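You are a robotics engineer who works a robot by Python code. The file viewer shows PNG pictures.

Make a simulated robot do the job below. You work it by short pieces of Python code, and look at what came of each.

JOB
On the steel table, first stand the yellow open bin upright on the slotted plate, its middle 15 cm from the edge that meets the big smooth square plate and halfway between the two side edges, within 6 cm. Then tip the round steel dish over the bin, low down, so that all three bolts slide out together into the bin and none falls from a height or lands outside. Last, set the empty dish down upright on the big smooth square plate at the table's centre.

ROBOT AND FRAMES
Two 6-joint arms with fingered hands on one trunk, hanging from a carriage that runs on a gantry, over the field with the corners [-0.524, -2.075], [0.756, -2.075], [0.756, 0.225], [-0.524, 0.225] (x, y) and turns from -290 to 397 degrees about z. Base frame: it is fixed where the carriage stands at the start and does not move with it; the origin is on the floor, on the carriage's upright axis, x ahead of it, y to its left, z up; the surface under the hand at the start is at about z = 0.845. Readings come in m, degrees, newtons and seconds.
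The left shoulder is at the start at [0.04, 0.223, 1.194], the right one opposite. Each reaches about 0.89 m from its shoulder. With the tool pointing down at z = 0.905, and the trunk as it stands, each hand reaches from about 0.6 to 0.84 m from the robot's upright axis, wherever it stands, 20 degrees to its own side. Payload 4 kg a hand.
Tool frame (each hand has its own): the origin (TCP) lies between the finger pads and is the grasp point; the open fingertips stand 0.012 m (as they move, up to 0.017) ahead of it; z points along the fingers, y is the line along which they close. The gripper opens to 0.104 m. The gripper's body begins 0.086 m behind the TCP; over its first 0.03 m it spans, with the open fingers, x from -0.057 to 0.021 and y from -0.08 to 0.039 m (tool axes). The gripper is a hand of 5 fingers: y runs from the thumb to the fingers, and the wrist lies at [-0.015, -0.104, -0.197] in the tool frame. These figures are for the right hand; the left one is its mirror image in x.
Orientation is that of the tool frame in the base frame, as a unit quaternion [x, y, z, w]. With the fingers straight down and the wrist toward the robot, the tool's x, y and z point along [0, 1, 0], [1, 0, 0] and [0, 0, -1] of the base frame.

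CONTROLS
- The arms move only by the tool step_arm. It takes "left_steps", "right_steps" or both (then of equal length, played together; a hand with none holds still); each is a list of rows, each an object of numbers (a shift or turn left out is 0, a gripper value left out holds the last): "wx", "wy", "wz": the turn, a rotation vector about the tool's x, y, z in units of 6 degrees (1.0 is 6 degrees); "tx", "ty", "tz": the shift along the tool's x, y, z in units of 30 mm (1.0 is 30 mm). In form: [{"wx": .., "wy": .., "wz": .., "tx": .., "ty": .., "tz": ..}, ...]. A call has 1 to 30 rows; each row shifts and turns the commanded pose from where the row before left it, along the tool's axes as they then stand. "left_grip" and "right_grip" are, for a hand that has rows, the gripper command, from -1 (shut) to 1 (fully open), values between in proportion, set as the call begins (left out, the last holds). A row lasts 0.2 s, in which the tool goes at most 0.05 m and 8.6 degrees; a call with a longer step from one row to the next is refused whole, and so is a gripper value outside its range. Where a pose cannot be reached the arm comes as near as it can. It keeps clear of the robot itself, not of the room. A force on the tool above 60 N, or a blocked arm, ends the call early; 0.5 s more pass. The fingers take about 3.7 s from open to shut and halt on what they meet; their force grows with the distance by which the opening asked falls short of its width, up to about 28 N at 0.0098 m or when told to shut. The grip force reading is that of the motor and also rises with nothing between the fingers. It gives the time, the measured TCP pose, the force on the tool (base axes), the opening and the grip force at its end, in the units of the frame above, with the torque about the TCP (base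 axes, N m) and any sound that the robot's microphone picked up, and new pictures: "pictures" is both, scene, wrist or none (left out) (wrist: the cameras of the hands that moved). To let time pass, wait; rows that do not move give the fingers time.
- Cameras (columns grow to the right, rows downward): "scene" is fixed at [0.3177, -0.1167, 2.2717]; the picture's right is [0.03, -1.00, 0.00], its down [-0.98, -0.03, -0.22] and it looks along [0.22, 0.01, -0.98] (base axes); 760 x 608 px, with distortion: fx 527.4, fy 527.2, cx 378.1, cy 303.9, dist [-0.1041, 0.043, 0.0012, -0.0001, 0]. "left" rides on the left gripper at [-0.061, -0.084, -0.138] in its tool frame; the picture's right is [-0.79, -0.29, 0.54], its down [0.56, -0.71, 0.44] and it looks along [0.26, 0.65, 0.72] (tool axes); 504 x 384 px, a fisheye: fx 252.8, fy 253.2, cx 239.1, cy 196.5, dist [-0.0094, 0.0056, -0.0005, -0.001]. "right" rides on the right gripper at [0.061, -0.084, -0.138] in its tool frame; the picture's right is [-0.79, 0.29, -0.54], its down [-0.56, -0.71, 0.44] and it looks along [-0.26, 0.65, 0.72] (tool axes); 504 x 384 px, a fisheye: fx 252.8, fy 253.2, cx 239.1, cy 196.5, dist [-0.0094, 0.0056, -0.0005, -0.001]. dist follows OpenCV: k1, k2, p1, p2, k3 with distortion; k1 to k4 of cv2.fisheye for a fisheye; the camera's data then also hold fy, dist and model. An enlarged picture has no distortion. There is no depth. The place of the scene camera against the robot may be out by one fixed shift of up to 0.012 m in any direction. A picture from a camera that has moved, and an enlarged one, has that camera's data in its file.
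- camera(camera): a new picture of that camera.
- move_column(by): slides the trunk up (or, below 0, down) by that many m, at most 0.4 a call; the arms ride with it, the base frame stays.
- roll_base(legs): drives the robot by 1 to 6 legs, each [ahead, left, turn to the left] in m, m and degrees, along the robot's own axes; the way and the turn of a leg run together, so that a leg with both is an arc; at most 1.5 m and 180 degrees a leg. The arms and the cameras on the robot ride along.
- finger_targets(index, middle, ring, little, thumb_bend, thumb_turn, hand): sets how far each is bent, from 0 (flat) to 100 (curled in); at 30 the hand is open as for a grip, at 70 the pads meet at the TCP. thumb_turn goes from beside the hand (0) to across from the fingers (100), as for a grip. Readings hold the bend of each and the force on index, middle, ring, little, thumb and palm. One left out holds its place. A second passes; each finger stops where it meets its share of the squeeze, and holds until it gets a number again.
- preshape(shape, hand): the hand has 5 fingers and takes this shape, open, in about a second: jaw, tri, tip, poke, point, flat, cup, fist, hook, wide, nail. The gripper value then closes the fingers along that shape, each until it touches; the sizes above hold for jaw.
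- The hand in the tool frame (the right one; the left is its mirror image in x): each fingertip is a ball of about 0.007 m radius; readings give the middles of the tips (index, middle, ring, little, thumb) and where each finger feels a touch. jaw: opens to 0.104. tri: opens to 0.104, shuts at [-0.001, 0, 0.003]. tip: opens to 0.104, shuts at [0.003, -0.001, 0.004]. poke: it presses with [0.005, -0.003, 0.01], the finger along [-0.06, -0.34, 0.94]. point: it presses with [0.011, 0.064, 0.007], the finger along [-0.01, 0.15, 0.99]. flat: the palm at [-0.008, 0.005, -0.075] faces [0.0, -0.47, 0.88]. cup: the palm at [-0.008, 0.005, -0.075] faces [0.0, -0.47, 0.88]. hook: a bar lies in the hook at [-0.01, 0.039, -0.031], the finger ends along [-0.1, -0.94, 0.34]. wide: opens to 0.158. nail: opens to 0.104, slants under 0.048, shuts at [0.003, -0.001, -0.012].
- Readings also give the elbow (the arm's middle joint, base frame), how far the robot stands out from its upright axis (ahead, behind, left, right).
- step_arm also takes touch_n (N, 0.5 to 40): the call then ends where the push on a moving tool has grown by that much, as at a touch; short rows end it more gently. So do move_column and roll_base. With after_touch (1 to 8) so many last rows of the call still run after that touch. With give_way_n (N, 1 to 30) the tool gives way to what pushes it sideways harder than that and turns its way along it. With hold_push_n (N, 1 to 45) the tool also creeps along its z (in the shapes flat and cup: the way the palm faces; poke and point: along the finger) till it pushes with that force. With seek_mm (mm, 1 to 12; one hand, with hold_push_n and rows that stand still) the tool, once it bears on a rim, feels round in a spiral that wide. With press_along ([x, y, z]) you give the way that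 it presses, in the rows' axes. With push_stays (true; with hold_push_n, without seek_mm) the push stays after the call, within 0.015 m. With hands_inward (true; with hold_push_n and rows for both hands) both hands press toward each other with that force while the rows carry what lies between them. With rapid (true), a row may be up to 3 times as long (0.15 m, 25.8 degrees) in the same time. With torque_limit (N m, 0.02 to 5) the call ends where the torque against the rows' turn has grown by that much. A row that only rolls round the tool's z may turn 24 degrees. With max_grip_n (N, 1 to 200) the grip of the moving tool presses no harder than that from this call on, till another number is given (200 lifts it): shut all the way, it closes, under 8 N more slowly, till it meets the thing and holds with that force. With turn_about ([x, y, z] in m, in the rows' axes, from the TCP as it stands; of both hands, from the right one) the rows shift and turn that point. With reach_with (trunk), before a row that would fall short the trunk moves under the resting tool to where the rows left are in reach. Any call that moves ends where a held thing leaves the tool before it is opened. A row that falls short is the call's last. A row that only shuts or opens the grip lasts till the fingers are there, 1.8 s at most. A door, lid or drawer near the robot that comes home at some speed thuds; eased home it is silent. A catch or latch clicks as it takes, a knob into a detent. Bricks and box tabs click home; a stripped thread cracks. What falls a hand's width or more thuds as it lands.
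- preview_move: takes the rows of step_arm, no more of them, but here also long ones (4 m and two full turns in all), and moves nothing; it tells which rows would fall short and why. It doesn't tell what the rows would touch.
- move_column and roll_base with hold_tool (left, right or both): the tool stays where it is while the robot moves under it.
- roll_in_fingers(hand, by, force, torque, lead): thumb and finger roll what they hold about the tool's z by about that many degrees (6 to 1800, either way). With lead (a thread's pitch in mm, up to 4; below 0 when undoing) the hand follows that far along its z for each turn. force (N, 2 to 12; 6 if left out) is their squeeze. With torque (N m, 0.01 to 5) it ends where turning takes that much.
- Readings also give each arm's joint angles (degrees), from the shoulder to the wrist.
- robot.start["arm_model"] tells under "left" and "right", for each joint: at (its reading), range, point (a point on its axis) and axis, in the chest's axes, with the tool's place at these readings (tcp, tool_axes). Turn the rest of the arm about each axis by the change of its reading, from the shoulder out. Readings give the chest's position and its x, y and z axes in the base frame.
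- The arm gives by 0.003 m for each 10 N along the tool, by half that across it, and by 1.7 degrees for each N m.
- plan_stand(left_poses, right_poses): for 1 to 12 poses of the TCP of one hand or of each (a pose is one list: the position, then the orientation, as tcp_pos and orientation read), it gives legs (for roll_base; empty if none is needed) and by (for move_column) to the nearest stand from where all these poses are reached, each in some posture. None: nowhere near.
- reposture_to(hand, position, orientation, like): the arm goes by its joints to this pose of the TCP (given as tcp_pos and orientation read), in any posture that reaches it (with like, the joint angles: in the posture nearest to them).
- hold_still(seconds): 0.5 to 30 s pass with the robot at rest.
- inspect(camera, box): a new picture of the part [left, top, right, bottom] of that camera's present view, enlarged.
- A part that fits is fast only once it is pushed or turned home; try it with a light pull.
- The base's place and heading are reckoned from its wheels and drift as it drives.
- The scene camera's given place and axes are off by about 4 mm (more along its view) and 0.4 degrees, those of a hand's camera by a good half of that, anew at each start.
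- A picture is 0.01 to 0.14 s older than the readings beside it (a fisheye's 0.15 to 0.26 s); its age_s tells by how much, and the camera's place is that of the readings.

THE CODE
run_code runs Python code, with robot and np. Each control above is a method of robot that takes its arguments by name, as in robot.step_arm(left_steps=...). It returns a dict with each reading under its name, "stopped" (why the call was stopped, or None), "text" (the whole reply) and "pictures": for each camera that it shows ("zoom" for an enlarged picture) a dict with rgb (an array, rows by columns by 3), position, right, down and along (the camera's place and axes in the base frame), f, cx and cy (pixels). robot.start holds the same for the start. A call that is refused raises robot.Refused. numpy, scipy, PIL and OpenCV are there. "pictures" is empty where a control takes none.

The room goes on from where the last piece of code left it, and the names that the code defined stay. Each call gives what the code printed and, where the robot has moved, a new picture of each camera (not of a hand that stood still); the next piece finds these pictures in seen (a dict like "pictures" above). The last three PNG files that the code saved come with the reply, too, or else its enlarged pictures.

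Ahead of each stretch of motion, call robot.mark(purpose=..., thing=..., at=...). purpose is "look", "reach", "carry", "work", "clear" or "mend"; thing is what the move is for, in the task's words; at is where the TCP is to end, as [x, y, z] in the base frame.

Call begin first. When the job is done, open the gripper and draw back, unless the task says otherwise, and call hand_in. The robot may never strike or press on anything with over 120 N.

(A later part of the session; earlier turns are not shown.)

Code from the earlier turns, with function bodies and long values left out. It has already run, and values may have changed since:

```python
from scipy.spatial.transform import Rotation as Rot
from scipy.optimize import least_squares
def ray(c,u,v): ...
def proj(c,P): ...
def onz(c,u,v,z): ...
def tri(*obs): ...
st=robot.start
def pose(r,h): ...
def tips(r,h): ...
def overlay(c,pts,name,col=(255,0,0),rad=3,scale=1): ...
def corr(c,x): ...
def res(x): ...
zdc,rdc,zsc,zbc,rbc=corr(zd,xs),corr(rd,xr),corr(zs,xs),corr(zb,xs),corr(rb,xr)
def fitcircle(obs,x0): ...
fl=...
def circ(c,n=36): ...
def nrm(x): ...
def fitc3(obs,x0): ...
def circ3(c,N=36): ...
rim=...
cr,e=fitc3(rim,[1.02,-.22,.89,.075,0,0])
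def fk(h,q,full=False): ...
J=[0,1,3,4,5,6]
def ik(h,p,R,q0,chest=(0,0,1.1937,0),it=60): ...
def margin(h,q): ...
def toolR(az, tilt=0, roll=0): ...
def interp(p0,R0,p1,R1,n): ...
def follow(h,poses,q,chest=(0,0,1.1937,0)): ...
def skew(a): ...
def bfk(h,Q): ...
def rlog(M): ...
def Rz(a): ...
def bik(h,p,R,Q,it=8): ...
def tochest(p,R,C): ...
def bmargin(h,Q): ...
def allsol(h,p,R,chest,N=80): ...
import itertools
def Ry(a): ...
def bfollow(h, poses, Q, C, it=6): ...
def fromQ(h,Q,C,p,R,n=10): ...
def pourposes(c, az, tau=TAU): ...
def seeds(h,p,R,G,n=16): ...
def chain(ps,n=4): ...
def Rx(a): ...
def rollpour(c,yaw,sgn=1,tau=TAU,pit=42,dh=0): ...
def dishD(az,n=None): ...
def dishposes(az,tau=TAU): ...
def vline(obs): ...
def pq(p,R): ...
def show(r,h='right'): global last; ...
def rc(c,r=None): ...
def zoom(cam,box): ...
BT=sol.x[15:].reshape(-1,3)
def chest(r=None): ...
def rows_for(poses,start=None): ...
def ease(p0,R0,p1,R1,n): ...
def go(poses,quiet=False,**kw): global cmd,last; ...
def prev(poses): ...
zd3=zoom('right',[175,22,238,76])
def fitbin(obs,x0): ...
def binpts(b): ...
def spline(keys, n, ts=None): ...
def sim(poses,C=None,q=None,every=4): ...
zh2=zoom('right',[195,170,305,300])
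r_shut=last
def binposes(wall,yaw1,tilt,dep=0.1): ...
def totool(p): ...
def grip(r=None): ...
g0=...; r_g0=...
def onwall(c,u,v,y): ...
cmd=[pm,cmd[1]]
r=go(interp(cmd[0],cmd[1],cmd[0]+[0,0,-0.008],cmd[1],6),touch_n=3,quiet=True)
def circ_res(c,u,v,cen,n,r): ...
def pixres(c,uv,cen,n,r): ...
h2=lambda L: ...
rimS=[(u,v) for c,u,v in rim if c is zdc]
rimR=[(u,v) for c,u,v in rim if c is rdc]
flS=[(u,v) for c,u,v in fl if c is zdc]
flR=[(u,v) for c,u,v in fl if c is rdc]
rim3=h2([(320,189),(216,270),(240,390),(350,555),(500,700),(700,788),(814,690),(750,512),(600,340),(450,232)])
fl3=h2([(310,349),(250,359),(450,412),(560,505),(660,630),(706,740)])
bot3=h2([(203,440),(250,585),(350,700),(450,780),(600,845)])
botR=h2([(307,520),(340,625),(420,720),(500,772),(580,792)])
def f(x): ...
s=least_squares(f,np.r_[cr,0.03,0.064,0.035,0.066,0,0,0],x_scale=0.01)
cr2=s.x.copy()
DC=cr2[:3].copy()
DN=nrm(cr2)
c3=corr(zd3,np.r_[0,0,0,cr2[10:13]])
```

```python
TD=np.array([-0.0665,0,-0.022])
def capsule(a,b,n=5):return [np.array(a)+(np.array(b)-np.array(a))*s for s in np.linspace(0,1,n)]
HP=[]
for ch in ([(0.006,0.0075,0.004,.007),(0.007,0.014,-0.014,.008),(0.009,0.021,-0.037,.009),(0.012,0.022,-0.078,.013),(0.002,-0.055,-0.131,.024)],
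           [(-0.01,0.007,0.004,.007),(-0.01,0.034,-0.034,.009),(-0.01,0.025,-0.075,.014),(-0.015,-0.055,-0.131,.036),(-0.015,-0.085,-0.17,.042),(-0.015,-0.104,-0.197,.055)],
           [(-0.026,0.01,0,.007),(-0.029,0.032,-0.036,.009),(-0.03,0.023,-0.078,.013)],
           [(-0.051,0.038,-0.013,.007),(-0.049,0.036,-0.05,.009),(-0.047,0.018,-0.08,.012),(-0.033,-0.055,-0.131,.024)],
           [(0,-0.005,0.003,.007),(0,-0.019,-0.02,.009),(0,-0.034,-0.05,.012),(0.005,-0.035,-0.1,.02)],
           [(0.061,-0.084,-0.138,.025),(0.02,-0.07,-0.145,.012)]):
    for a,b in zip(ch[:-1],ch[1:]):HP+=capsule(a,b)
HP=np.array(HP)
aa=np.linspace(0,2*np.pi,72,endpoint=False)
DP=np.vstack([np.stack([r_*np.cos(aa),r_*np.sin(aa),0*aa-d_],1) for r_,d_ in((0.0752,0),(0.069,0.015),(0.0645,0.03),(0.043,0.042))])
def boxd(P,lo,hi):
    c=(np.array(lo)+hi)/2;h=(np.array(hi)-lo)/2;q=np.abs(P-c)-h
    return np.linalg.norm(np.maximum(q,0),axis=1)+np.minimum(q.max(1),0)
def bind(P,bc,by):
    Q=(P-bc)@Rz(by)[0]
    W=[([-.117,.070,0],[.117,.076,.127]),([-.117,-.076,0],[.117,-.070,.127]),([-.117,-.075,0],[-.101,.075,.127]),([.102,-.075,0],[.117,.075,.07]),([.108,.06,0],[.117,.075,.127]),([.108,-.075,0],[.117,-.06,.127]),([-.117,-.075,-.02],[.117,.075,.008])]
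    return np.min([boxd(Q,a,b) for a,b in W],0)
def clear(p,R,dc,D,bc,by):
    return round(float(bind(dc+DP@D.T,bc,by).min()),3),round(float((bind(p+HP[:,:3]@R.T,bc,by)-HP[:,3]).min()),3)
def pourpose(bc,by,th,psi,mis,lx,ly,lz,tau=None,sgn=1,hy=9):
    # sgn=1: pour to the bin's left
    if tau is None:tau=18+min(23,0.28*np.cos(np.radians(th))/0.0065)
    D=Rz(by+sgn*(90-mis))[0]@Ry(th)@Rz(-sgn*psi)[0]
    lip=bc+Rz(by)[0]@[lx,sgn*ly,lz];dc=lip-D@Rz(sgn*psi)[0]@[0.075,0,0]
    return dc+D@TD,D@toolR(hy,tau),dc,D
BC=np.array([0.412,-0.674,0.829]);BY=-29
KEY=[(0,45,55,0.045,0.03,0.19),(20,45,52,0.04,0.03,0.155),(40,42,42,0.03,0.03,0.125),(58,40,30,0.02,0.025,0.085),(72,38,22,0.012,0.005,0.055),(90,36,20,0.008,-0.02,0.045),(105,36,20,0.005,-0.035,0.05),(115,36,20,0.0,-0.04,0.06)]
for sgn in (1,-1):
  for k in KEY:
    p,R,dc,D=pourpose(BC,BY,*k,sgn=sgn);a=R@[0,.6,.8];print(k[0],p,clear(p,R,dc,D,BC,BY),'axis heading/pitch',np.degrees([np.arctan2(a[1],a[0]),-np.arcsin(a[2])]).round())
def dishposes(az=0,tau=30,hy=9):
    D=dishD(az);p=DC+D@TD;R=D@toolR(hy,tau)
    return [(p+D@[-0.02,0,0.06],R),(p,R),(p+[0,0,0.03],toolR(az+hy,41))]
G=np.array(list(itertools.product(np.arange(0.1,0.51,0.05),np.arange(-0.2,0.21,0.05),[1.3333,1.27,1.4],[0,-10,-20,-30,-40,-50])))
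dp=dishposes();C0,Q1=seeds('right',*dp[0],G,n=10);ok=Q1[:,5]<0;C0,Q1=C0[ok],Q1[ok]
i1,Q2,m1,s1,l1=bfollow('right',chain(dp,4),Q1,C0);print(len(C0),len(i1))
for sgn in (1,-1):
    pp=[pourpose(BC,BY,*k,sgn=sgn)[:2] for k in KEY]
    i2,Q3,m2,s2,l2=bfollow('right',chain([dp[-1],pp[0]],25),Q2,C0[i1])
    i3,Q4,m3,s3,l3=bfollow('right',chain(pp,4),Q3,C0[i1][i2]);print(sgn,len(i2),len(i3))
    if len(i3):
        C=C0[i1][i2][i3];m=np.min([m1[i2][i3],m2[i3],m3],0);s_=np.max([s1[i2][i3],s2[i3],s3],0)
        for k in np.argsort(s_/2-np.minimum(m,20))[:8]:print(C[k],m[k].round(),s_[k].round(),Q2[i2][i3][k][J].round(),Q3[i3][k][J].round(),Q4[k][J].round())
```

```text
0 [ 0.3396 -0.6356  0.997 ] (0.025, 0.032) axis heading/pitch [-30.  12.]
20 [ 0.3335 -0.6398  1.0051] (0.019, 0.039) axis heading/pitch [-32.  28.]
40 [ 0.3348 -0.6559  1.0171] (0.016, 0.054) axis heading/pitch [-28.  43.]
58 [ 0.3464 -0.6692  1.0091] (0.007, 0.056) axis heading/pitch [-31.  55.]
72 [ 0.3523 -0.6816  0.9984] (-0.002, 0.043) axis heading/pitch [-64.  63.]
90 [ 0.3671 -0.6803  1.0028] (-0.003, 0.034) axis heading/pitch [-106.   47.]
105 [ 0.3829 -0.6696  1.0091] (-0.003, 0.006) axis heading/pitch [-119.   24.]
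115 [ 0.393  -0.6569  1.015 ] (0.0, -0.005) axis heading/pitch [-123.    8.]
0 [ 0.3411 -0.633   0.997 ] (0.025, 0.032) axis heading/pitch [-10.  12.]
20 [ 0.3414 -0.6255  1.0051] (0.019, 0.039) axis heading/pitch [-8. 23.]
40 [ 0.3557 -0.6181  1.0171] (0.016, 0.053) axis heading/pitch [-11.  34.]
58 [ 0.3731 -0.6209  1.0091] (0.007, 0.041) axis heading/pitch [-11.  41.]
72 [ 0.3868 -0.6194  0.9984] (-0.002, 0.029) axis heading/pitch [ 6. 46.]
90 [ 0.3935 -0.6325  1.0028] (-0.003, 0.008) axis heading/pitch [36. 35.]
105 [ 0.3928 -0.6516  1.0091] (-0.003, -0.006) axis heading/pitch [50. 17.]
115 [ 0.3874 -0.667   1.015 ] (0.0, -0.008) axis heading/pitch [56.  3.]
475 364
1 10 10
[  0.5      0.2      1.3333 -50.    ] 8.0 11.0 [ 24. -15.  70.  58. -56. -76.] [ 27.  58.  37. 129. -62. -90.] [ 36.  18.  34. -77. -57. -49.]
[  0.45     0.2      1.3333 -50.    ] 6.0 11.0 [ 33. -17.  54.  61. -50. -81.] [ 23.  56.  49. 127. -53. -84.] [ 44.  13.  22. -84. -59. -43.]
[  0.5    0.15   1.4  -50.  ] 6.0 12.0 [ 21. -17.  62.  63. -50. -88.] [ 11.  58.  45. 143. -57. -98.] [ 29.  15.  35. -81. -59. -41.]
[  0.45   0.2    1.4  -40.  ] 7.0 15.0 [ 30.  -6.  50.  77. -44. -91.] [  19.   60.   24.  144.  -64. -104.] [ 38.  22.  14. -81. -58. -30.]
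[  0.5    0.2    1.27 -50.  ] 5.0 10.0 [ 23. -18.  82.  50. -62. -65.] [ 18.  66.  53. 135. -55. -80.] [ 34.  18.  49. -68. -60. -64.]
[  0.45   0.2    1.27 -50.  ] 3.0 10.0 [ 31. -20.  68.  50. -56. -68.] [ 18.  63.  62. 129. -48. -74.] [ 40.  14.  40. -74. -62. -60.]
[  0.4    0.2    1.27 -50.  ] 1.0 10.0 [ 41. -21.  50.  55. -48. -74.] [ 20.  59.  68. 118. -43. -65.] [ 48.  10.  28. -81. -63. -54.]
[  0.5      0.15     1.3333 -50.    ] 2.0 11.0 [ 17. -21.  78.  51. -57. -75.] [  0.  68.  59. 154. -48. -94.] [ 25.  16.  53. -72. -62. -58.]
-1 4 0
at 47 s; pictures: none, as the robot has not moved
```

```python
from scipy.optimize import minimize
def clr(k,bc,by,tau=None):
    p,R,dc,D=pourpose(bc,by,*k,tau=tau)
    return bind(dc+DP@D.T,bc,by).min(),(bind(p+HP[:,:3]@R.T,bc,by)-HP[:,3]).min()
def lowest(th,psi,mis,bc,by,c=0.014,tau=None):
    best=None
    for lz in np.arange(0.03,0.2,0.005):
        for ly in np.arange(-0.05,0.036,0.005):
            for lx in (-0.01,0.0,0.01):
                m=min(clr((th,psi,mis,lx,ly,lz),bc,by,tau))
                if m>=c and (best is None or m>best[0]):best=(m,lx,ly,lz)
        if best:return np.round(best,3)
for th,psi,mis in [(40,45,30),(58,45,20),(72,45,10),(72,45,0),(90,42,0),(90,42,-10),(105,40,-5),(105,30,-5),(115,35,-5)]:
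    p,R,_,_=pourpose(BC,BY,th,psi,mis,0,0,0);a=R@[0,.6,.8]
    print(th,psi,mis,lowest(th,psi,mis,BC,BY),np.degrees([np.arctan2(a[1],a[0]),-np.arcsin(a[2])]).round())
KEY=[(0,50,50,0.03,0.02,0.19),(20,50,48,0.03,0.02,0.155),(40,48,42,0.02,0.02,0.125),(58,46,25,0.01,0.02,0.09),(72,44,10,0.005,0.015,0.055),(90,42,0,0.0,-0.005,0.045),(105,38,-5,0.0,-0.015,0.06),(115,35,-5,0.0,-0.025,0.075)]
G=np.array(list(itertools.product(np.arange(0.15,0.56,0.05),np.arange(-0.1,0.21,0.05),[1.3333],[0,-10,-20,-25,-30,-35,-40,-45])))
dp=dishposes();C0,Q1=seeds('right',*dp[0],G,n=16);ok=Q1[:,5]<0;C0,Q1=C0[ok],Q1[ok]
i1,Q2,m1,s1,l1=bfollow('right',chain(dp,4),Q1,C0);print(len(C0),len(i1))
pp=[pourpose(BC,BY,*k)[:2] for k in KEY]
i2,Q3,m2,s2,l2=bfollow('right',chain([dp[-1],pp[0]],25),Q2,C0[i1])
i3,Q4,m3,s3,l3=bfollow('right',chain(pp,4),Q3,C0[i1][i2]);print(len(i2),len(i3))
C=C0[i1][i2][i3];m=np.min([m1[i2][i3],m2[i3],m3],0);s_=np.max([s1[i2][i3],s2[i3],s3],0)
for k in np.argsort(s_/2-np.minimum(m,20)-np.minimum(Q4[:,3],45)/2-np.minimum(Q3[i3][:,3],45)/2)[:10]:print(C[k],m[k].round(),s_[k].round(),Q2[i2][i3][k][J].round(),Q3[i3][k][J].round(),Q4[k][J].round())
```

```text
40 45 30 [0.017 0.    0.035 0.125] [-20.  42.]
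58 45 20 [0.015 0.    0.035 0.08 ] [-26.  52.]
72 45 10 [0.022 0.    0.03  0.03 ] [-52.  56.]
72 45 0 [0.022 0.    0.03  0.03 ] [-42.  56.]
90 42 0 [ 0.018  0.01  -0.01   0.03 ] [-81.  43.]
90 42 -10 [ 0.019  0.01  -0.     0.03 ] [-71.  43.]
105 40 -5 [0.014 0.    0.03  0.055] [-91.  23.]
105 30 -5 [0.019 0.    0.02  0.055] [-98.  26.]
115 35 -5 [0.015 0.01  0.02  0.07 ] [-99.   8.]
252 201
4 4
[  0.45     0.2      1.3333 -45.    ] 10.0 10.0 [ 29. -13.  63.  60. -50. -76.] [ 16.  63.  42. 141. -56. -91.] [ 13.  27.  67. -58. -43. -65.]
[  0.4      0.2      1.3333 -40.    ] 2.0 12.0 [ 35. -11.  53.  65. -44. -79.] [  2.  69.  50. 157. -46. -95.] [ 13.  28.  67. -58. -48. -64.]
[  0.4      0.15     1.3333 -45.    ] 2.0 14.0 [ 33. -20.  54.  57. -43. -79.] [ -6.  71.  67. 162. -36. -96.] [ 11.  19.  75. -62. -49. -70.]
[  0.5      0.2      1.3333 -45.    ] 7.0 18.0 [ 21. -11.  76.  59. -55. -72.] [ 29.  63.  23. 133. -70. -97.] [  7.  34.  71. -54. -42. -62.]
at 47 s; pictures: none, as the robot has not moved
```

```python
KEY=[(0,50,55,0.03,0.02,0.19),(20,50,50,0.02,0.025,0.16),(40,48,40,0.01,0.03,0.13),(58,46,22,0.0,0.035,0.088),(72,44,5,0.0,0.025,0.045),(90,42,-5,0.005,0.005,0.04),(105,38,-5,0.005,0.015,0.06),(115,35,-5,0.005,0.015,0.075)]
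pp=[pourpose(BC,BY,*k)[:2] for k in KEY]
G=np.array(list(itertools.product(np.arange(-0.2,0.36,0.05),np.arange(-0.25,0.21,0.05),[1.3333],[0,-10,-20,-30,-40])))
C0,Q1=seeds('right',*pp[0],G,n=12);ok=(Q1[:,5]<0)&(abs(Q1[:,4])<130);C0,Q1=C0[ok],Q1[ok]
i1,Q2,m1,s1,l1=bfollow('right',chain(pp,4),Q1,C0);print(len(C0),len(i1))
PC=np.array([0.411,-0.237,0.844])
for az in (-30,-15,0,15,30,45):
    ps=PC+[0,0,0.042]+Rz(az)[0]@TD
    i2,Q3,m2,s2,l2=bfollow('right',chain([pp[0],(ps+[0,0,0.1],toolR(az+9,38)),(ps,toolR(az+9,38))],12),Q1[i1],C0[i1]);print('az',az,len(i2))
    C=C0[i1][i2];m=np.minimum(m1[i2],m2);s_=np.maximum(s1[i2],s2)
    for k in np.argsort(s_/2-np.minimum(m,20)-np.minimum(Q2[i2][:,3],50)/2)[:3]:print('  ',C[k],m[k].round(),s_[k].round(),l2[k].round(2),Q1[i1][i2][k][J].round(),Q2[i2][k][J].round(),Q3[k][J].round())
qn=np.array(last['right_joint angles'])
G=np.array(list(itertools.product(np.arange(0.15,0.46,0.05),np.arange(-0.15,0.21,0.05),[1.3333],[0,-10,-20])))
Q=np.tile(qn,(len(G),1))
i1,Q1,m1,s1,l1=bfollow('right',fromQ('right',Q,G,*dp[0],n=16),Q,G)
i2,Q2,m2,s2,l2=bfollow('right',chain(dp+[(dp[1][0]+[0,0,0.012],toolR(9,46))],4),Q1,G[i1])
for k in range(len(i2)):
    if m2[k]>18 and s2[k]<8 and 55<Q2[k][3]<85:print(G[i1][i2][k],m2[k].round(),s2[k].round(),l2[k].round(2),Q1[i2][k][J].round(),Q2[k][J].round())
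```

```text
275 72
az -30 4
   [  0.2      0.15     1.3333 -40.    ] 0.0 12.0 0.96 [  3.  46.  91.  63. -16. -17.] [ 32.   2.  49. -84. -56. -61.] [-38.  -2. 127.  53. -24. -58.]
   [  0.2      0.2      1.3333 -40.    ] 5.0 12.0 0.96 [ 14.  46.  77.  84. -22. -40.] [ 40.   6.  34. -86. -52. -53.] [-33.   7. 123.  51. -21. -47.]
   [  0.15     0.15     1.3333 -40.    ] 2.0 11.0 0.96 [ 11.  38.  87.  55. -22. -18.] [ 41.  -0.  33. -90. -58. -52.] [-31. -11. 123.  46. -30. -59.]
az -15 10
   [  0.2      0.15     1.3333 -40.    ] 3.0 11.0 0.96 [  3.  46.  91.  63. -16. -17.] [ 32.   2.  49. -84. -56. -61.] [-34.  18. 124.  74. -27. -63.]
   [  0.15     0.1      1.3333 -40.    ] 2.0 11.0 0.96 [  3.  36.  97.  38. -21.  -2.] [ 33.  -4.  46. -90. -61. -59.] [-32.  -2. 125.  60. -39. -66.]
   [  0.1      0.1      1.3333 -30.    ] 3.0 12.0 0.96 [ -7.  44.  93.   1. -10.  43.] [ 34.   2.  45. -83. -66. -58.] [-32.  -3. 124.  53. -30. -58.]
az 0 19
   [  0.2      0.15     1.3333 -40.    ] 9.0 11.0 0.96 [  3.  46.  91.  63. -16. -17.] [ 32.   2.  49. -84. -56. -61.] [-27.  32. 117.  97. -36. -75.]
   [  0.2      0.2      1.3333 -40.    ] 17.0 12.0 0.96 [ 14.  46.  77.  84. -22. -40.] [ 40.   6.  34. -86. -52. -53.] [-21.  37. 110. 107. -38. -79.]
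   [  0.15     0.1      1.3333 -40.    ] 7.0 11.0 0.96 [  3.  36.  97.  38. -21.  -2.] [ 33.  -4.  46. -90. -61. -59.] [-25.  13. 120.  76. -47. -68.]
az 15 38
   [  0.2      0.15     1.3333 -40.    ] 21.0 17.0 0.96 [  3.  46.  91.  63. -16. -17.] [ 32.   2.  49. -84. -56. -61.] [-16.  35. 106. 107. -55. -83.]
   [  0.15     0.1      1.3333 -40.    ] 15.0 11.0 0.96 [  3.  36.  97.  38. -21.  -2.] [ 33.  -4.  46. -90. -61. -59.] [-15.  20. 112.  89. -60. -75.]
   [  0.2      0.2      1.3333 -40.    ] 29.0 12.0 0.96 [ 14.  46.  77.  84. -22. -40.] [ 40.   6.  34. -86. -52. -53.] [-10.  38.  98. 112. -60. -85.]
az 30 52
   [  0.15     0.1      1.3333 -40.    ] 19.0 12.0 0.96 [  3.  36.  97.  38. -21.  -2.] [ 33.  -4.  46. -90. -61. -59.] [ -3.  21. 100.  94. -78. -80.]
   [  0.2      0.15     1.3333 -40.    ] 25.0 19.0 0.96 [  3.  46.  91.  63. -16. -17.] [ 32.   2.  49. -84. -56. -61.] [ -3.  32.  94. 107. -77. -86.]
   [  0.25     0.2      1.3333 -40.    ] 19.0 16.0 0.96 [  7.  55.  78. 105. -19. -52.] [ 31.  10.  48. -79. -51. -60.] [ -2.  40.  85. 116. -81. -94.]
az 45 62
   [  0.15     0.1      1.3333 -40.    ] 18.0 17.0 0.96 [  3.  36.  97.  38. -21.  -2.] [ 33.  -4.  46. -90. -61. -59.] [ 10.  18.  86.  93. -97. -86.]
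   [ -0.      -0.05     1.3333 -20.    ] 17.0 19.0 0.96 [-16.  33. 109. -32. -28.  66.] [ 32.  -6.  48. -88. -81. -58.] [ -2.  10. 101.  82. -75. -76.]
   [  0.15     0.05     1.3333 -40.    ] 14.0 16.0 0.96 [ -4.  33. 105.  24. -21.   9.] [ 27.  -9.  56. -92. -63. -63.] [  3.  14.  95.  89. -95. -83.]
[0.25   0.     1.3333 0.    ] 22.0 8.0 0.94 [ 15.  -0.  86.  21. -28. -18.] [ 19.   1.  72.  51. -12. -51.]
[0.3    0.     1.3333 0.    ] 22.0 6.0 0.94 [  7.  -0.  96.  19. -30. -16.] [ 10.   0.  83.  42. -13. -42.]
[0.3    0.05   1.3333 0.    ] 29.0 7.0 0.94 [  7.   8.  96.  26. -29. -15.] [ 10.   7.  83.  53. -14. -46.]
[  0.3      0.05     1.3333 -10.    ] 19.0 6.0 0.94 [ 15.  -4.  88.  32. -34. -32.] [ 18.  -1.  74.  62. -21. -64.]
[0.3    0.1    1.3333 0.    ] 36.0 8.0 0.94 [  7.  16.  94.  35. -27. -16.] [ 11.  15.  81.  67. -14. -53.]
[  0.3      0.1      1.3333 -10.    ] 26.0 7.0 0.94 [ 17.   4.  86.  40. -34. -33.] [ 20.   5.  71.  72. -22. -68.]
[  0.3      0.15     1.3333 -10.    ] 32.0 7.0 0.94 [ 19.  11.  83.  50. -34. -36.] [ 23.  11.  66.  84. -24. -75.]
[  0.3      0.2      1.3333 -10.    ] 38.0 7.0 0.94 [ 21.  17.  77.  60. -34. -42.] [ 28.  17.  57.  98. -28. -85.]
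[  0.35     0.1      1.3333 -10.    ] 27.0 6.0 0.94 [  8.   6.  97.  39. -35. -30.] [ 11.   6.  84.  66. -23. -60.]
[  0.35     0.15     1.3333 -10.    ] 34.0 6.0 0.94 [ 10.  14.  94.  48. -34. -31.] [ 13.  13.  80.  78. -23. -66.]
[  0.35     0.15     1.3333 -20.    ] 23.0 5.0 0.94 [ 19.   1.  85.  49. -41. -44.] [ 23.   3.  69.  77. -31. -76.]
[  0.35     0.2      1.3333 -10.    ] 40.0 7.0 0.94 [ 12.  21.  89.  59. -33. -36.] [ 16.  20.  73.  92. -26. -75.]
[  0.35     0.2      1.3333 -20.    ] 29.0 6.0 0.94 [ 22.   8.  79.  58. -41. -48.] [ 27.   8.  61.  87. -33. -83.]
[  0.4      0.15     1.3333 -20.    ] 25.0 5.0 0.94 [ 11.   4.  96.  49. -42. -41.] [ 13.   5.  81.  73. -32. -69.]
[  0.4      0.2      1.3333 -10.    ] 44.0 7.0 0.94 [  2.  25.  98.  59. -30. -31.] [  7.  23.  84.  91. -23. -70.]
[  0.4      0.2      1.3333 -20.    ] 32.0 5.0 0.94 [ 14.  11.  90.  58. -41. -43.] [ 17.  11.  75.  84. -33. -75.]
at 47 s; pictures: none, as the robot has not moved
```

```python
def rel(p,R,Cfrom,Cto):
    Rr=Rz(Cto[3]-Cfrom[3])[0];return Cto[:3]+Rr@(np.array(p)-Cfrom[:3]),Rr@R
B=np.array([0.30,0.07,chest()[2],-10.])
pa,Ra=dp[1][0]+[-0.05,0,0.115],dp[1][1]
p1,R1=rel(pa,Ra,B,chest());print(p1)
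up=cmd[0]+[0,0,0.045]
path=spline([(up,cmd[1]),(up+[0.02,0.06,0.035],toolR(58,25)),(np.array([0.49,-0.47,1.01]),toolR(32,33)),(p1,R1)],20,ts=[0,0.07,0.16,0.38,0.52])
sim(path,every=5);t=robot.preview_move(right_steps=rows_for(path))['text'];print(t);assert 'every row' in t
robot.mark(purpose='clear',thing='yellow open bin',at=p1.tolist())
r=go([tuple(cmd)],right_grip=-0.55,quiet=True);grip()
assert max(r['right_finger forces'])<1
r=go(path)
zb6=zoom('scene',[535,320,670,455]);overlay(zb6,binpts(np.r_[BC,0,0,BY]),'a.png')
```

```text
[ 0.5875 -0.3361  0.9841]
maxerr 0.0002 maxstep [ 9. 11. 11. 20. 11. 16.] margin 10.0 low elbow/wrist 1.002 1.073
   [ 17.  64.  58. 120. -92. -91.] [ 0.0586 -0.6834  1.1972]
   [ -8.  73.  96. 132. -43. -71.] [ 0.0024 -0.7033  1.2301]
   [  3.  29. 114.  54. -46. -21.] [ 0.0333 -0.5389  1.0331]
   [ 13.  -1. 101.  27. -43. -24.] [ 0.0944 -0.3652  1.0049]
   [ 13.  -1. 101.  27. -43. -24.] [ 0.0944 -0.3652  1.0049]
every row is in reach
right fingertips at the last pose, as now bent (base frame): [[0.591, -0.325, 0.986], [0.595, -0.341, 0.985], [0.599, -0.356, 0.986], [0.602, -0.377, 0.998], [0.582, -0.334, 0.978]]
err mm [-1.1  0.9 -0.2] deg [-0.1 -0.1  0.6] stopped None
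  clock 48.2
  right_force [-0.3, 1.0, -0.5]
  right_mean force [0.38, -0.14, 0.08]
  right_ft_torque [-0.02, 0.01, 0.06]
  right_opening 0.0245
  right_gripper_force 0.1
  right_bend [61.0, 61.0, 61.0, 60.0, 61.0, 100.0]
  right_finger forces [0.0, 0.0, 0.0, 0.0, 0.0, 0.0]
  right_fingertips [[0.0064, 0.0194, 0.004], [-0.0095, 0.0192, 0.0033], [-0.0283, 0.019, 0.0021], [-0.0481, 0.021, -0.0129], [-0.0002, -0.0196, 0.0022]]
err mm [-2.6  4.9  0.2] deg [-0.2 -0.1  0.4] stopped None
stopped None
clock 52.6
right_tcp_pos [0.5849, -0.3312, 0.9843]
right_orientation [0.555, 0.765, 0.281, 0.167]
right_force [0.1, -0.5, -0.5]
right_ft_torque [0.03, 0.0, -0.01]
right_opening 0.0245
right_gripper_force 0.0
right_bend [61.0, 61.0, 61.0, 61.0, 61.0, 100.0]
right_finger forces [0.0, 0.0, 0.1, 0.1, 0.0, 0.0]
right_fingertips [[0.0064, 0.0194, 0.004], [-0.0095, 0.0192, 0.0033], [-0.0283, 0.019, 0.0021], [-0.0469, 0.0198, -0.0122], [0.0002, -0.0192, 0.0031]]
right_joint angles [12.8, -2.3, 0.0, 101.0, 27.2, -43.7, -24.6]
right_elbow [0.0924, -0.3613, 1.0054]
chest position [-0.0528, -0.1508, 1.334]
robot x, y, heading [-0.0537, -0.1496, -0.1]
** right joints allow a turn about the tool's z of [20.0, -150.0]
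at 53 s; pictures: scene, right, a.png
```

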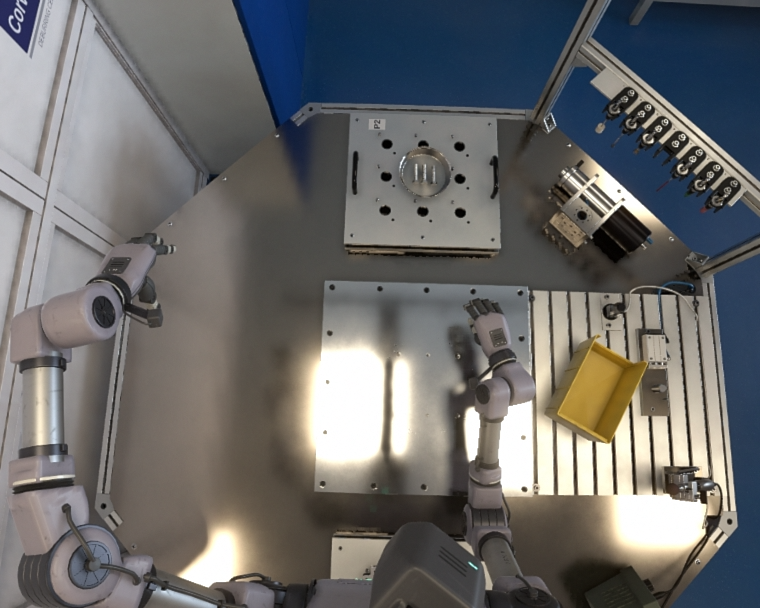

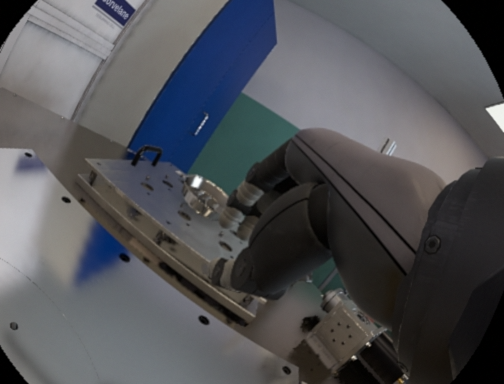

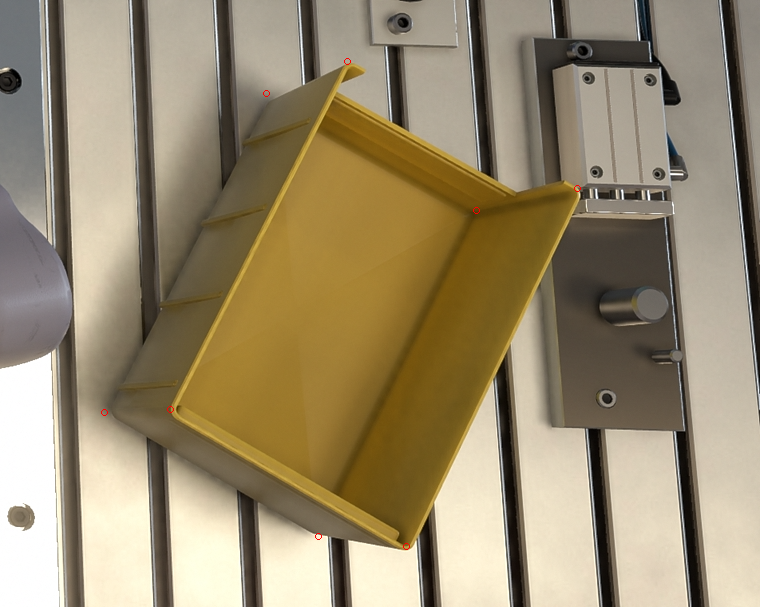

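```python
P=np.array([onz(zb6,u,v,0.954) for u,v in [(171,412),(411,549),(346,62),(582,191)]]);print(P)
BC=np.r_[P.mean(0)[:2],0.829];d=P[2]+P[3]-P[0]-P[1];BY=np.degrees(np.arctan2(d[1],d[0]));print(BC,BY)
def leg(Cto):
    C=chest();dth=Cto[3]-C[3];d=Rz(-C[3]-dth/2)[0]@np.r_[Cto[:2]-C[:2],0]/np.sinc(np.radians(dth)/2/np.pi);return [float(d[0]),float(d[1]),float(dth)]
print(leg(B))
robot.mark(purpose='reach',thing='round steel dish',at=dp[1][0].tolist())
r=robot.roll_base(legs=[leg(B)]);show(r);cmd=list(pose(r,'right'))
c=rc(robot.camera(camera='right')['pictures']['right']);overlay(c,np.r_[circ3(cr2),BT[10:]],'a.png',scale=2.5,rad=2)
```

```text
[[ 0.3451 -0.5541  0.954 ]
 [ 0.2742 -0.6841  0.954 ]
 [ 0.548  -0.6653  0.954 ]
 [ 0.4766 -0.7963  0.954 ]]
[ 0.411 -0.675  0.829] -28.84462383248053
[0.3324079457283964, 0.25131065998578667, -9.9]
stopped None
clock 55.5
right_tcp_pos [0.8973, -0.2161, 0.9843]
right_orientation [0.616, 0.717, 0.267, 0.19]
right_force [0.6, 0.1, 0.3]
right_ft_torque [-0.01, -0.03, -0.04]
right_opening 0.0245
right_gripper_force 0.0
right_bend [61.0, 61.0, 61.0, 61.0, 61.0, 100.0]
right_finger forces [0.1, 0.1, 0.1, 0.0, 0.0, 0.0]
right_fingertips [[0.0064, 0.0194, 0.004], [-0.0095, 0.0192, 0.0033], [-0.0283, 0.019, 0.0021], [-0.0469, 0.0198, -0.0122], [0.0002, -0.0192, 0.0031]]
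right_joint angles [12.7, -2.3, 0.0, 101.1, 27.2, -43.6, -24.6]
right_elbow [0.4093, -0.1623, 1.0051]
chest position [0.2992, 0.068, 1.3353]
robot x, y, heading [0.299, 0.064, -9.8]
at 55 s; pictures: scene, right, left, a.png
```

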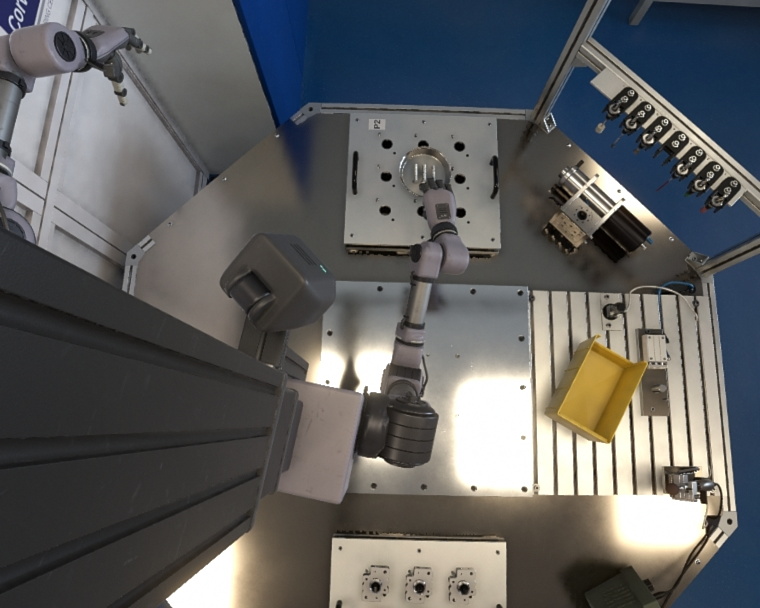

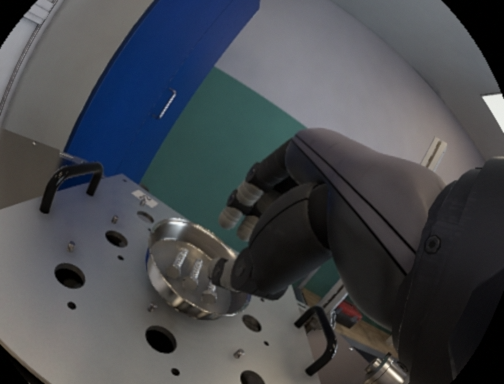

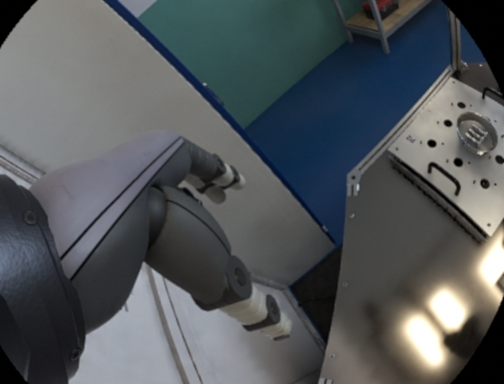

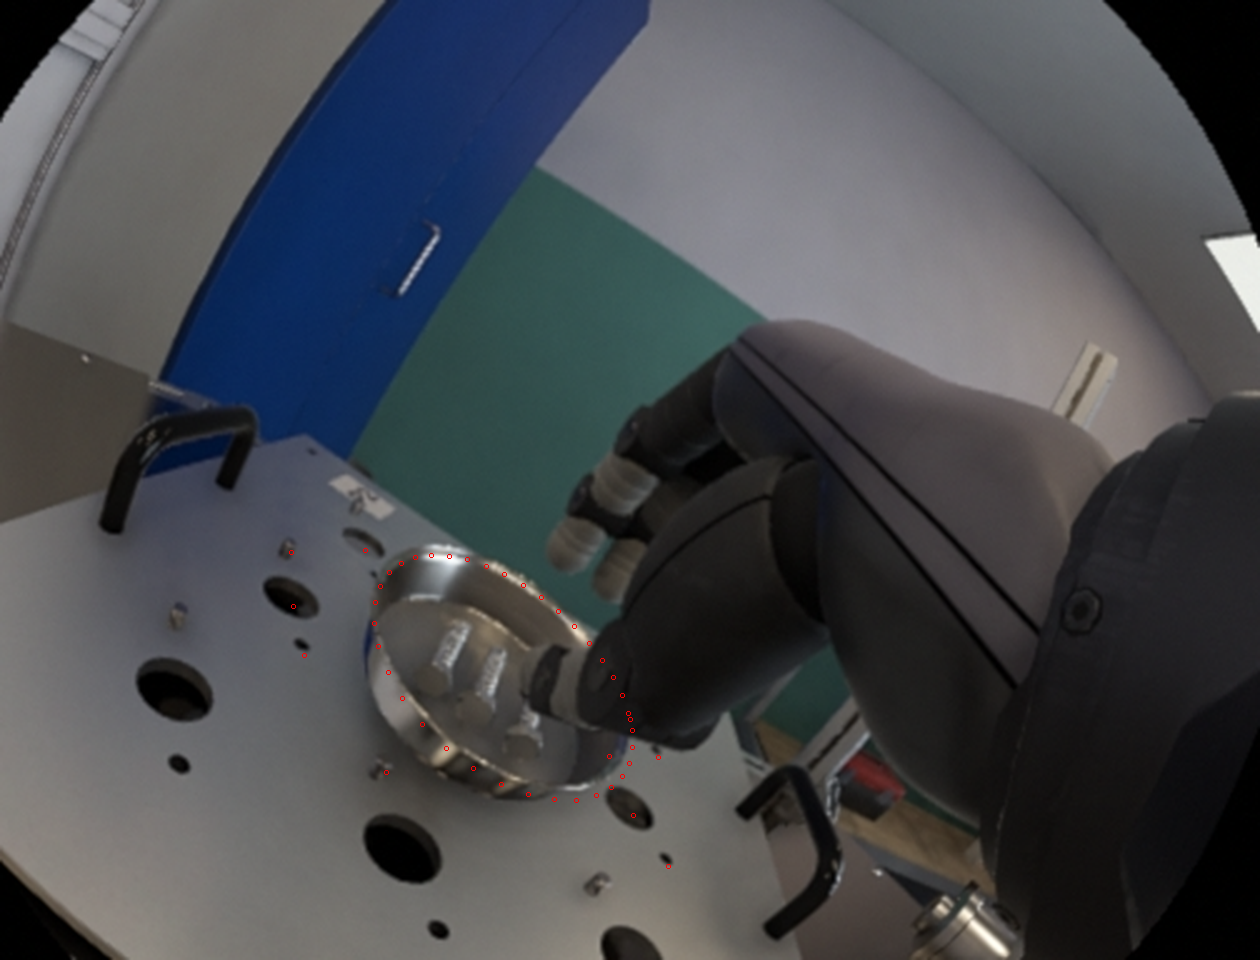

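```python
HB=np.array([[x,y,0.8516] for x in (0.9113,1.018,1.1246) for y in (-0.1131,-0.2217,-0.3302)]);HS=HB+[-0.0294,-0.023,0]
def pnp(obs,c0):
    def f(x):return np.concatenate([(proj(corr(c,x),p)[0]-[u,v])*253/c['f'] for c,p,u,v in obs]+[x[3:]/0.01*0.3])
    s=least_squares(f,np.zeros(6),x_scale=0.01);return s.x,s.fun.round(2)
k=lambda u,v:((u+.5)/2.5-.5,(v+.5)/2.5-.5)
obs=[(c,HS[0],*k(179,764)),(c,HS[1],*k(438,929)),(c,HS[3],*k(301,644)),(c,HS[5],*k(666,858)),(c,HB[0],*k(175,688)),(c,HB[1],*k(402,847)),(c,HB[3],*k(291,597)),(c,HB[5],*k(629,807)),(c,HB[6],*k(363,542))]
x,e=pnp(obs,c);print(x,e)
pm,Rm=pose(last,'right');Rr=Rot.from_rotvec(x[3:]).as_matrix();pt=c['position']+x[:3]+Rr@(pm-c['position']);print('true-read tcp',pt-pm)
z=zoom('scene',[405,160,475,230]);overlay(z,tips(last,'right'),'a.png');zs7=z
zd7=zoom('right',[135,205,265,330]);overlay(corr(zd7,x),np.r_[circ3(cr2),HS],'b.png',scale=2,rad=2);x7=x
```

```text
[-0.002  -0.0034 -0.0024 -0.002   0.0014 -0.0017] [-0.19 -0.15 -0.04  0.07  0.04  0.21 -0.36 -0.18 -0.19  0.06  0.36  0.06  0.05 -0.13  0.11 -0.08  0.2   0.15 -0.06  0.04 -0.05]
true-read tcp [-0.0021 -0.0038 -0.0026]
at 55 s; pictures: a.png, b.png
```

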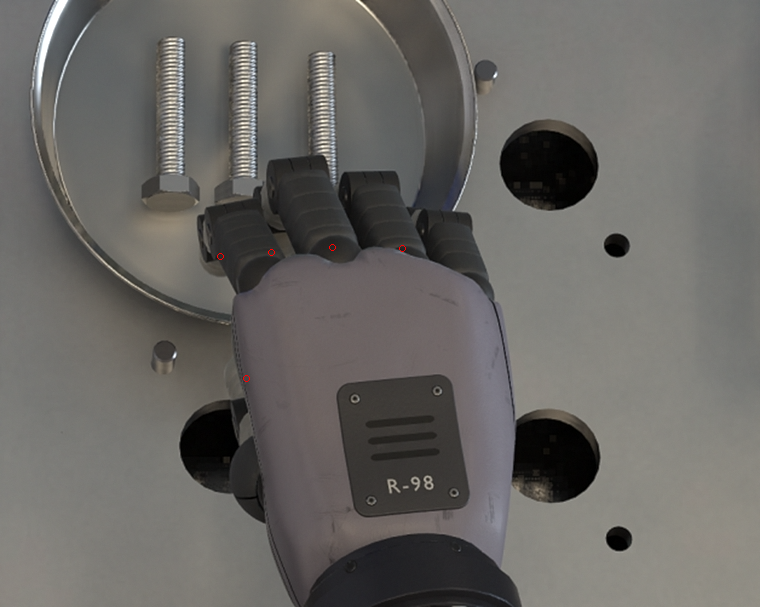

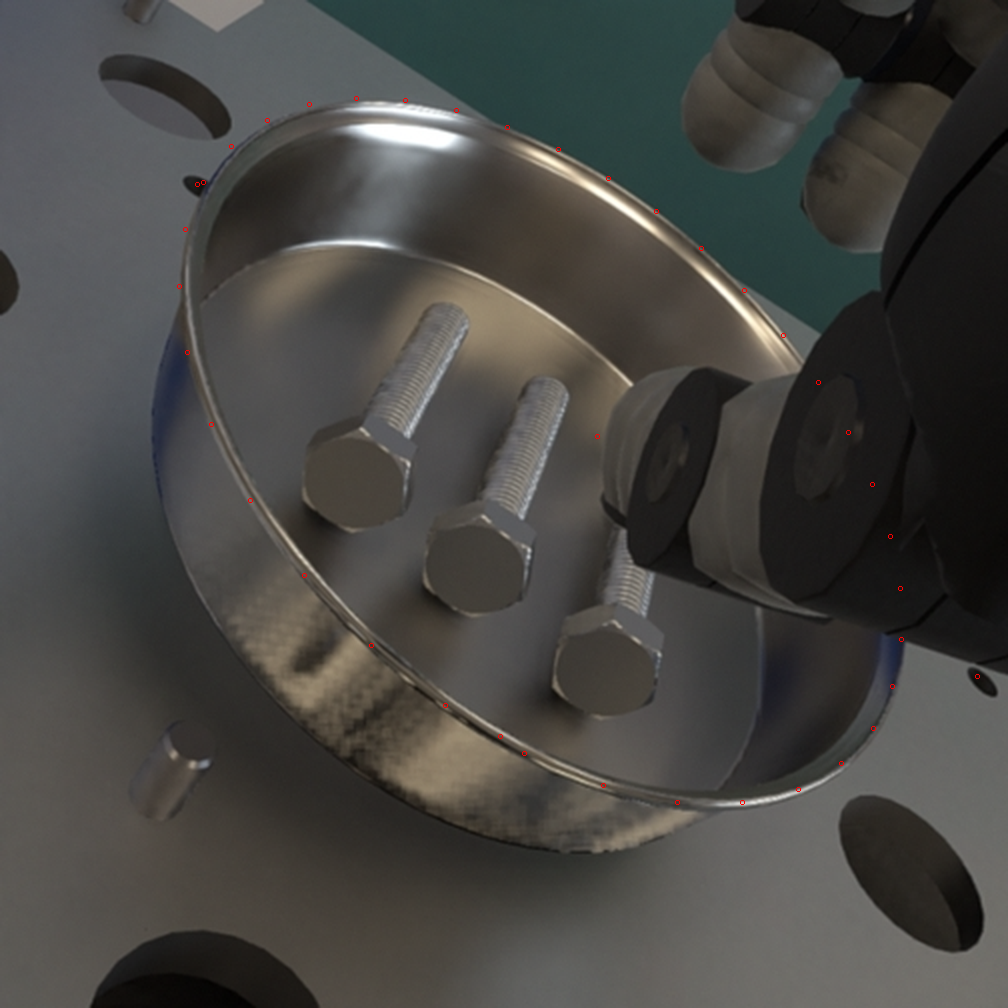

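```python
zf=zoom('right',[195,180,275,300])
def ball(c,p,r,n=16):
    d=p-c['position'];d/=np.linalg.norm(d);e1=np.cross(d,[0,0,1.]);e1/=np.linalg.norm(e1);e2=np.cross(d,e1);a=np.linspace(0,2*np.pi,n,endpoint=False)
    return p+r*(np.outer(np.cos(a),e1)+np.outer(np.sin(a),e2))
# camera pose rebuilt from the read TCP pose
def camtool(c,r=None):
    p,R=pose(r or last,'right');return R.T@(c['position']-p),R.T@c['along']
print(camtool(zf),camtool(zd7),camtool(c),camtool(rbc,st),camtool(zh2,r_shut),camtool(g0,r_g0))
T=tips(last,'right')
overlay(zf,np.vstack([T[[0,1,4]]]+[ball(zf,T[i],0.007) for i in (0,1,4)]),'a.png',scale=2,rad=2)
zl=robot.inspect(camera='left',box=[450,100,504,175])['pictures']['zoom'];overlay(zl,T,'b.png',scale=2)
```

```text
(array([ 0.0599, -0.0847, -0.1378]), array([-0.2626,  0.6481,  0.7149])) (array([ 0.0599, -0.0847, -0.1378]), array([-0.2626,  0.6481,  0.7149])) (array([ 0.0599, -0.0847, -0.1378]), array([-0.2626,  0.6481,  0.7149])) (array([ 0.0594, -0.0856, -0.1406]), array([-0.2612,  0.6471,  0.7162])) (array([ 0.0582, -0.0848, -0.1394]), array([-0.2597,  0.6465,  0.7173])) (array([ 0.0586, -0.0845, -0.1388]), array([-0.2591,  0.6483,  0.716 ]))
at 55 s; pictures: a.png, b.png
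```

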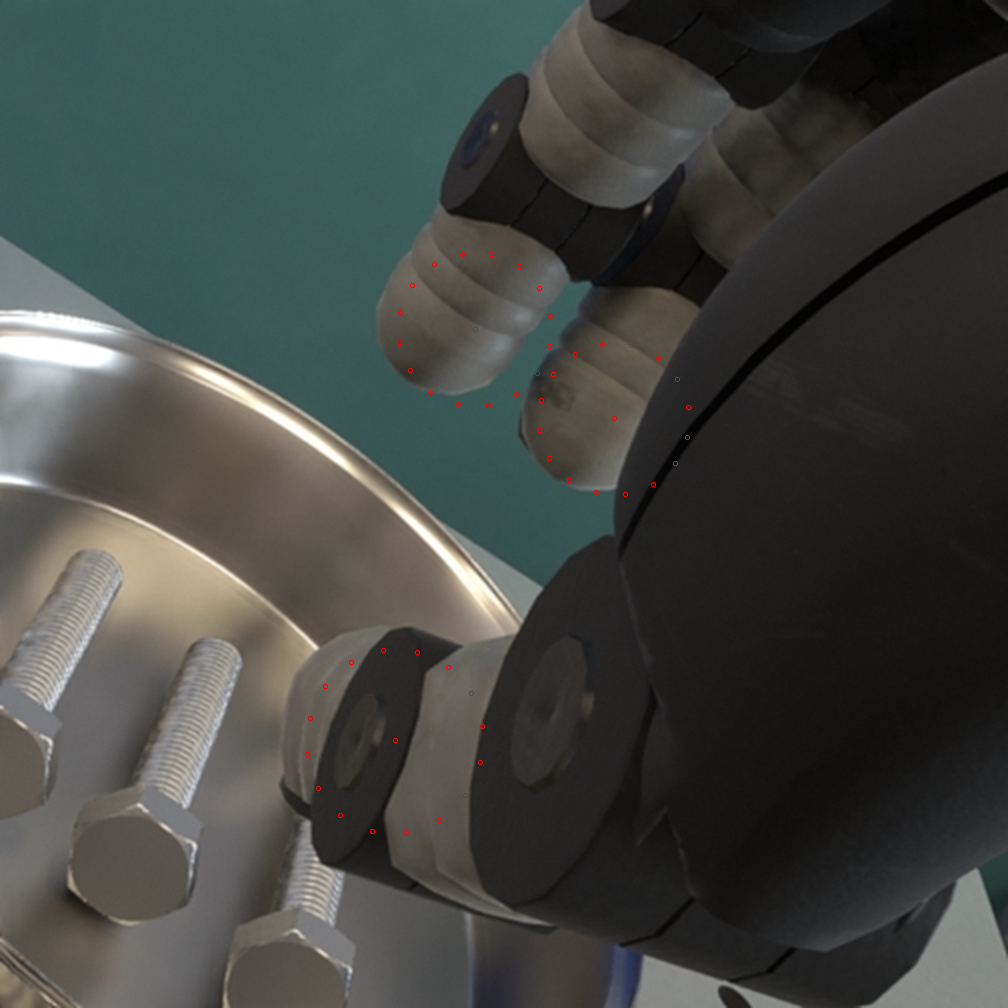

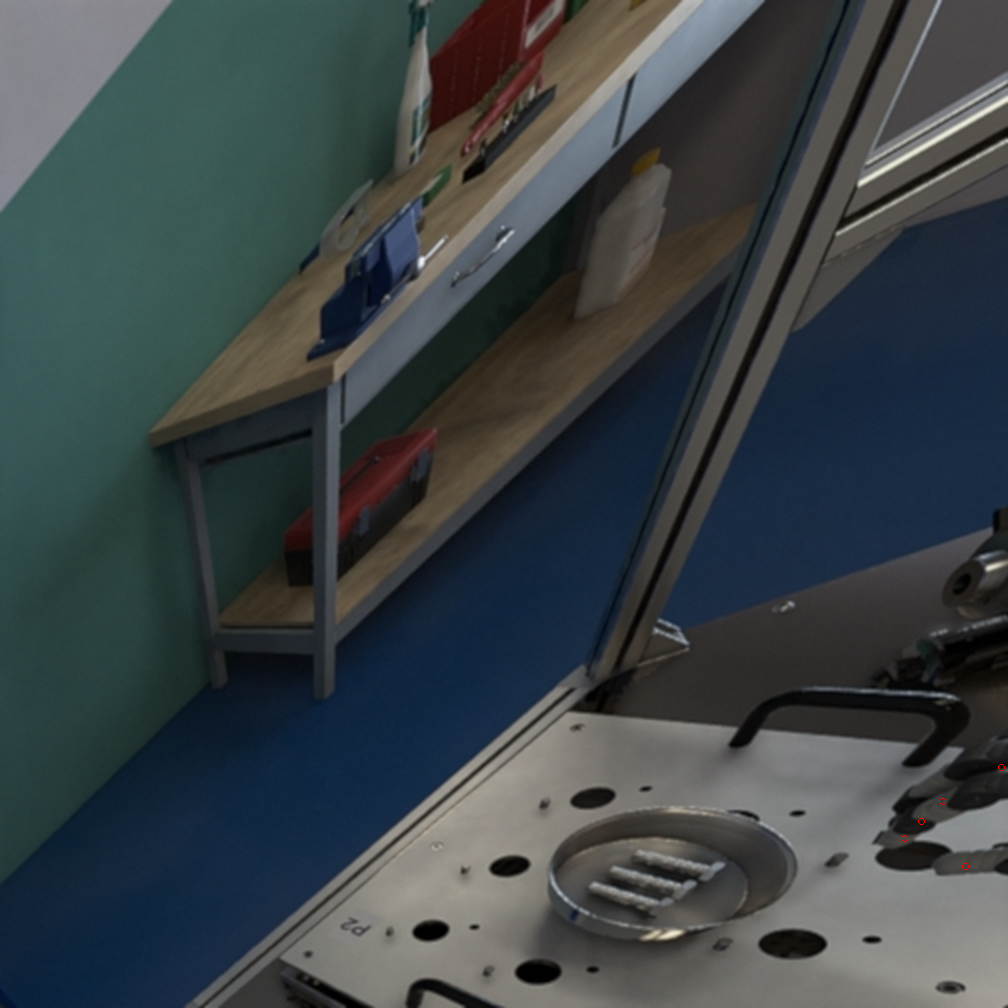

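```python
pm,Rm=pose(last,'right')
CT=dict(position=np.array([0.0575,-0.0849,-0.1385]),right=Rm.T@zf['right'],down=Rm.T@zf['down'],along=Rm.T@zf['along'])
def tc(c):   # camera in the tool frame
    d=dict(c);d.update(CT);return d
def wc(c,p,R):
    d=dict(c);d['position']=p+R@CT['position']
    for k_ in('right','down','along'):d[k_]=R@CT[k_]
    return d
ERR=np.array([-0.0005,-0.0013,-0.0028])  # true - read
D0=dishD(0);DG=DC+D0@TD;RDG=D0@toolR(9,30);print(DG)
wup=D0@[-np.sin(np.radians(17)),0,np.cos(np.radians(17))]
robot.mark(purpose='reach',thing='round steel dish',at=(DG-ERR).tolist())
r=robot.finger_targets(hand='right',index=63,middle=63,ring=57,little=42,thumb_bend=66);last=r;grip()
cmd=list(pose(r,'right'))
path=ease(*cmd,DG-ERR+wup*0.034,RDG,8);sim(path+[(DG-ERR,RDG)])
r=go(path)
z8=zoom('right',[150,150,300,310]);pm,Rm=pose(last,'right');z8=wc(z8,pm+ERR,Rm)
T=tips(last,'right')+ERR
overlay(z8,np.r_[circ3(cr2),HS,T],'a.png',scale=2,rad=2)
z=zoom('scene',[395,150,465,220]);overlay(z,T,'b.png')
```

```text
[ 0.949  -0.2225  0.8691]
  clock 56.6
  right_force [-0.3, -0.8, 0.6]
  right_mean force [-0.11, -0.16, -0.1]
  right_ft_torque [-0.01, 0.02, 0.02]
  right_opening 0.0149
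  right_gripper_force 0.0
  right_bend [63.0, 63.0, 56.0, 51.0, 65.0, 100.0]
  right_finger forces [0.0, 0.1, 0.0, 0.0, 0.0, 0.0]
  right_fingertips [[0.0069, 0.0161, 0.0036], [-0.0099, 0.0155, 0.0042], [-0.0281, 0.0246, 0.0009], [-0.0496, 0.0312, -0.0109], [0.001, -0.0139, 0.0033]]
maxerr 0.0002 maxstep [3. 0. 9. 8. 4. 9.] margin 21.0 low elbow/wrist 1.007 0.962
   [ 15.  -2.  91.  32. -37. -30.] [ 0.4171 -0.1686  1.0101]
   [ 18.  -1.  81.  39. -30. -37.] [ 0.4337 -0.1756  1.0169]
   [ 21.  -1.  72.  47. -26. -46.] [ 0.4506 -0.1797  1.0247]
err mm [ 0.1 -1.7 -0.4] deg [-0.1 -0.1 -0.2] stopped None
stopped None
clock 58.6
right_tcp_pos [0.9355, -0.2254, 0.9023]
right_orientation [0.622, 0.711, 0.266, 0.192]
right_force [-0.8, 0.1, 0.7]
right_ft_torque [0.02, 0.02, 0.0]
right_opening 0.0149
right_gripper_force 0.0
right_bend [63.0, 63.0, 56.0, 44.0, 65.0, 100.0]
right_finger forces [0.0, 0.1, 0.0, 0.0, 0.0, 0.1]
right_fingertips [[0.0069, 0.0161, 0.0036], [-0.0099, 0.0155, 0.0042], [-0.0281, 0.0246, 0.0009], [-0.0521, 0.041, -0.0121], [0.001, -0.0139, 0.0033]]
right_joint angles [17.6, -1.0, 0.0, 81.0, 38.3, -30.1, -36.8]
right_elbow [0.4316, -0.174, 1.0169]
chest position [0.2994, 0.0681, 1.3353]
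robot x, y, heading [0.2994, 0.0642, -9.8]
** right joints allow a turn about the tool's z of [20.0, -150.0]
at 59 s; pictures: scene, right, a.png, b.png
```

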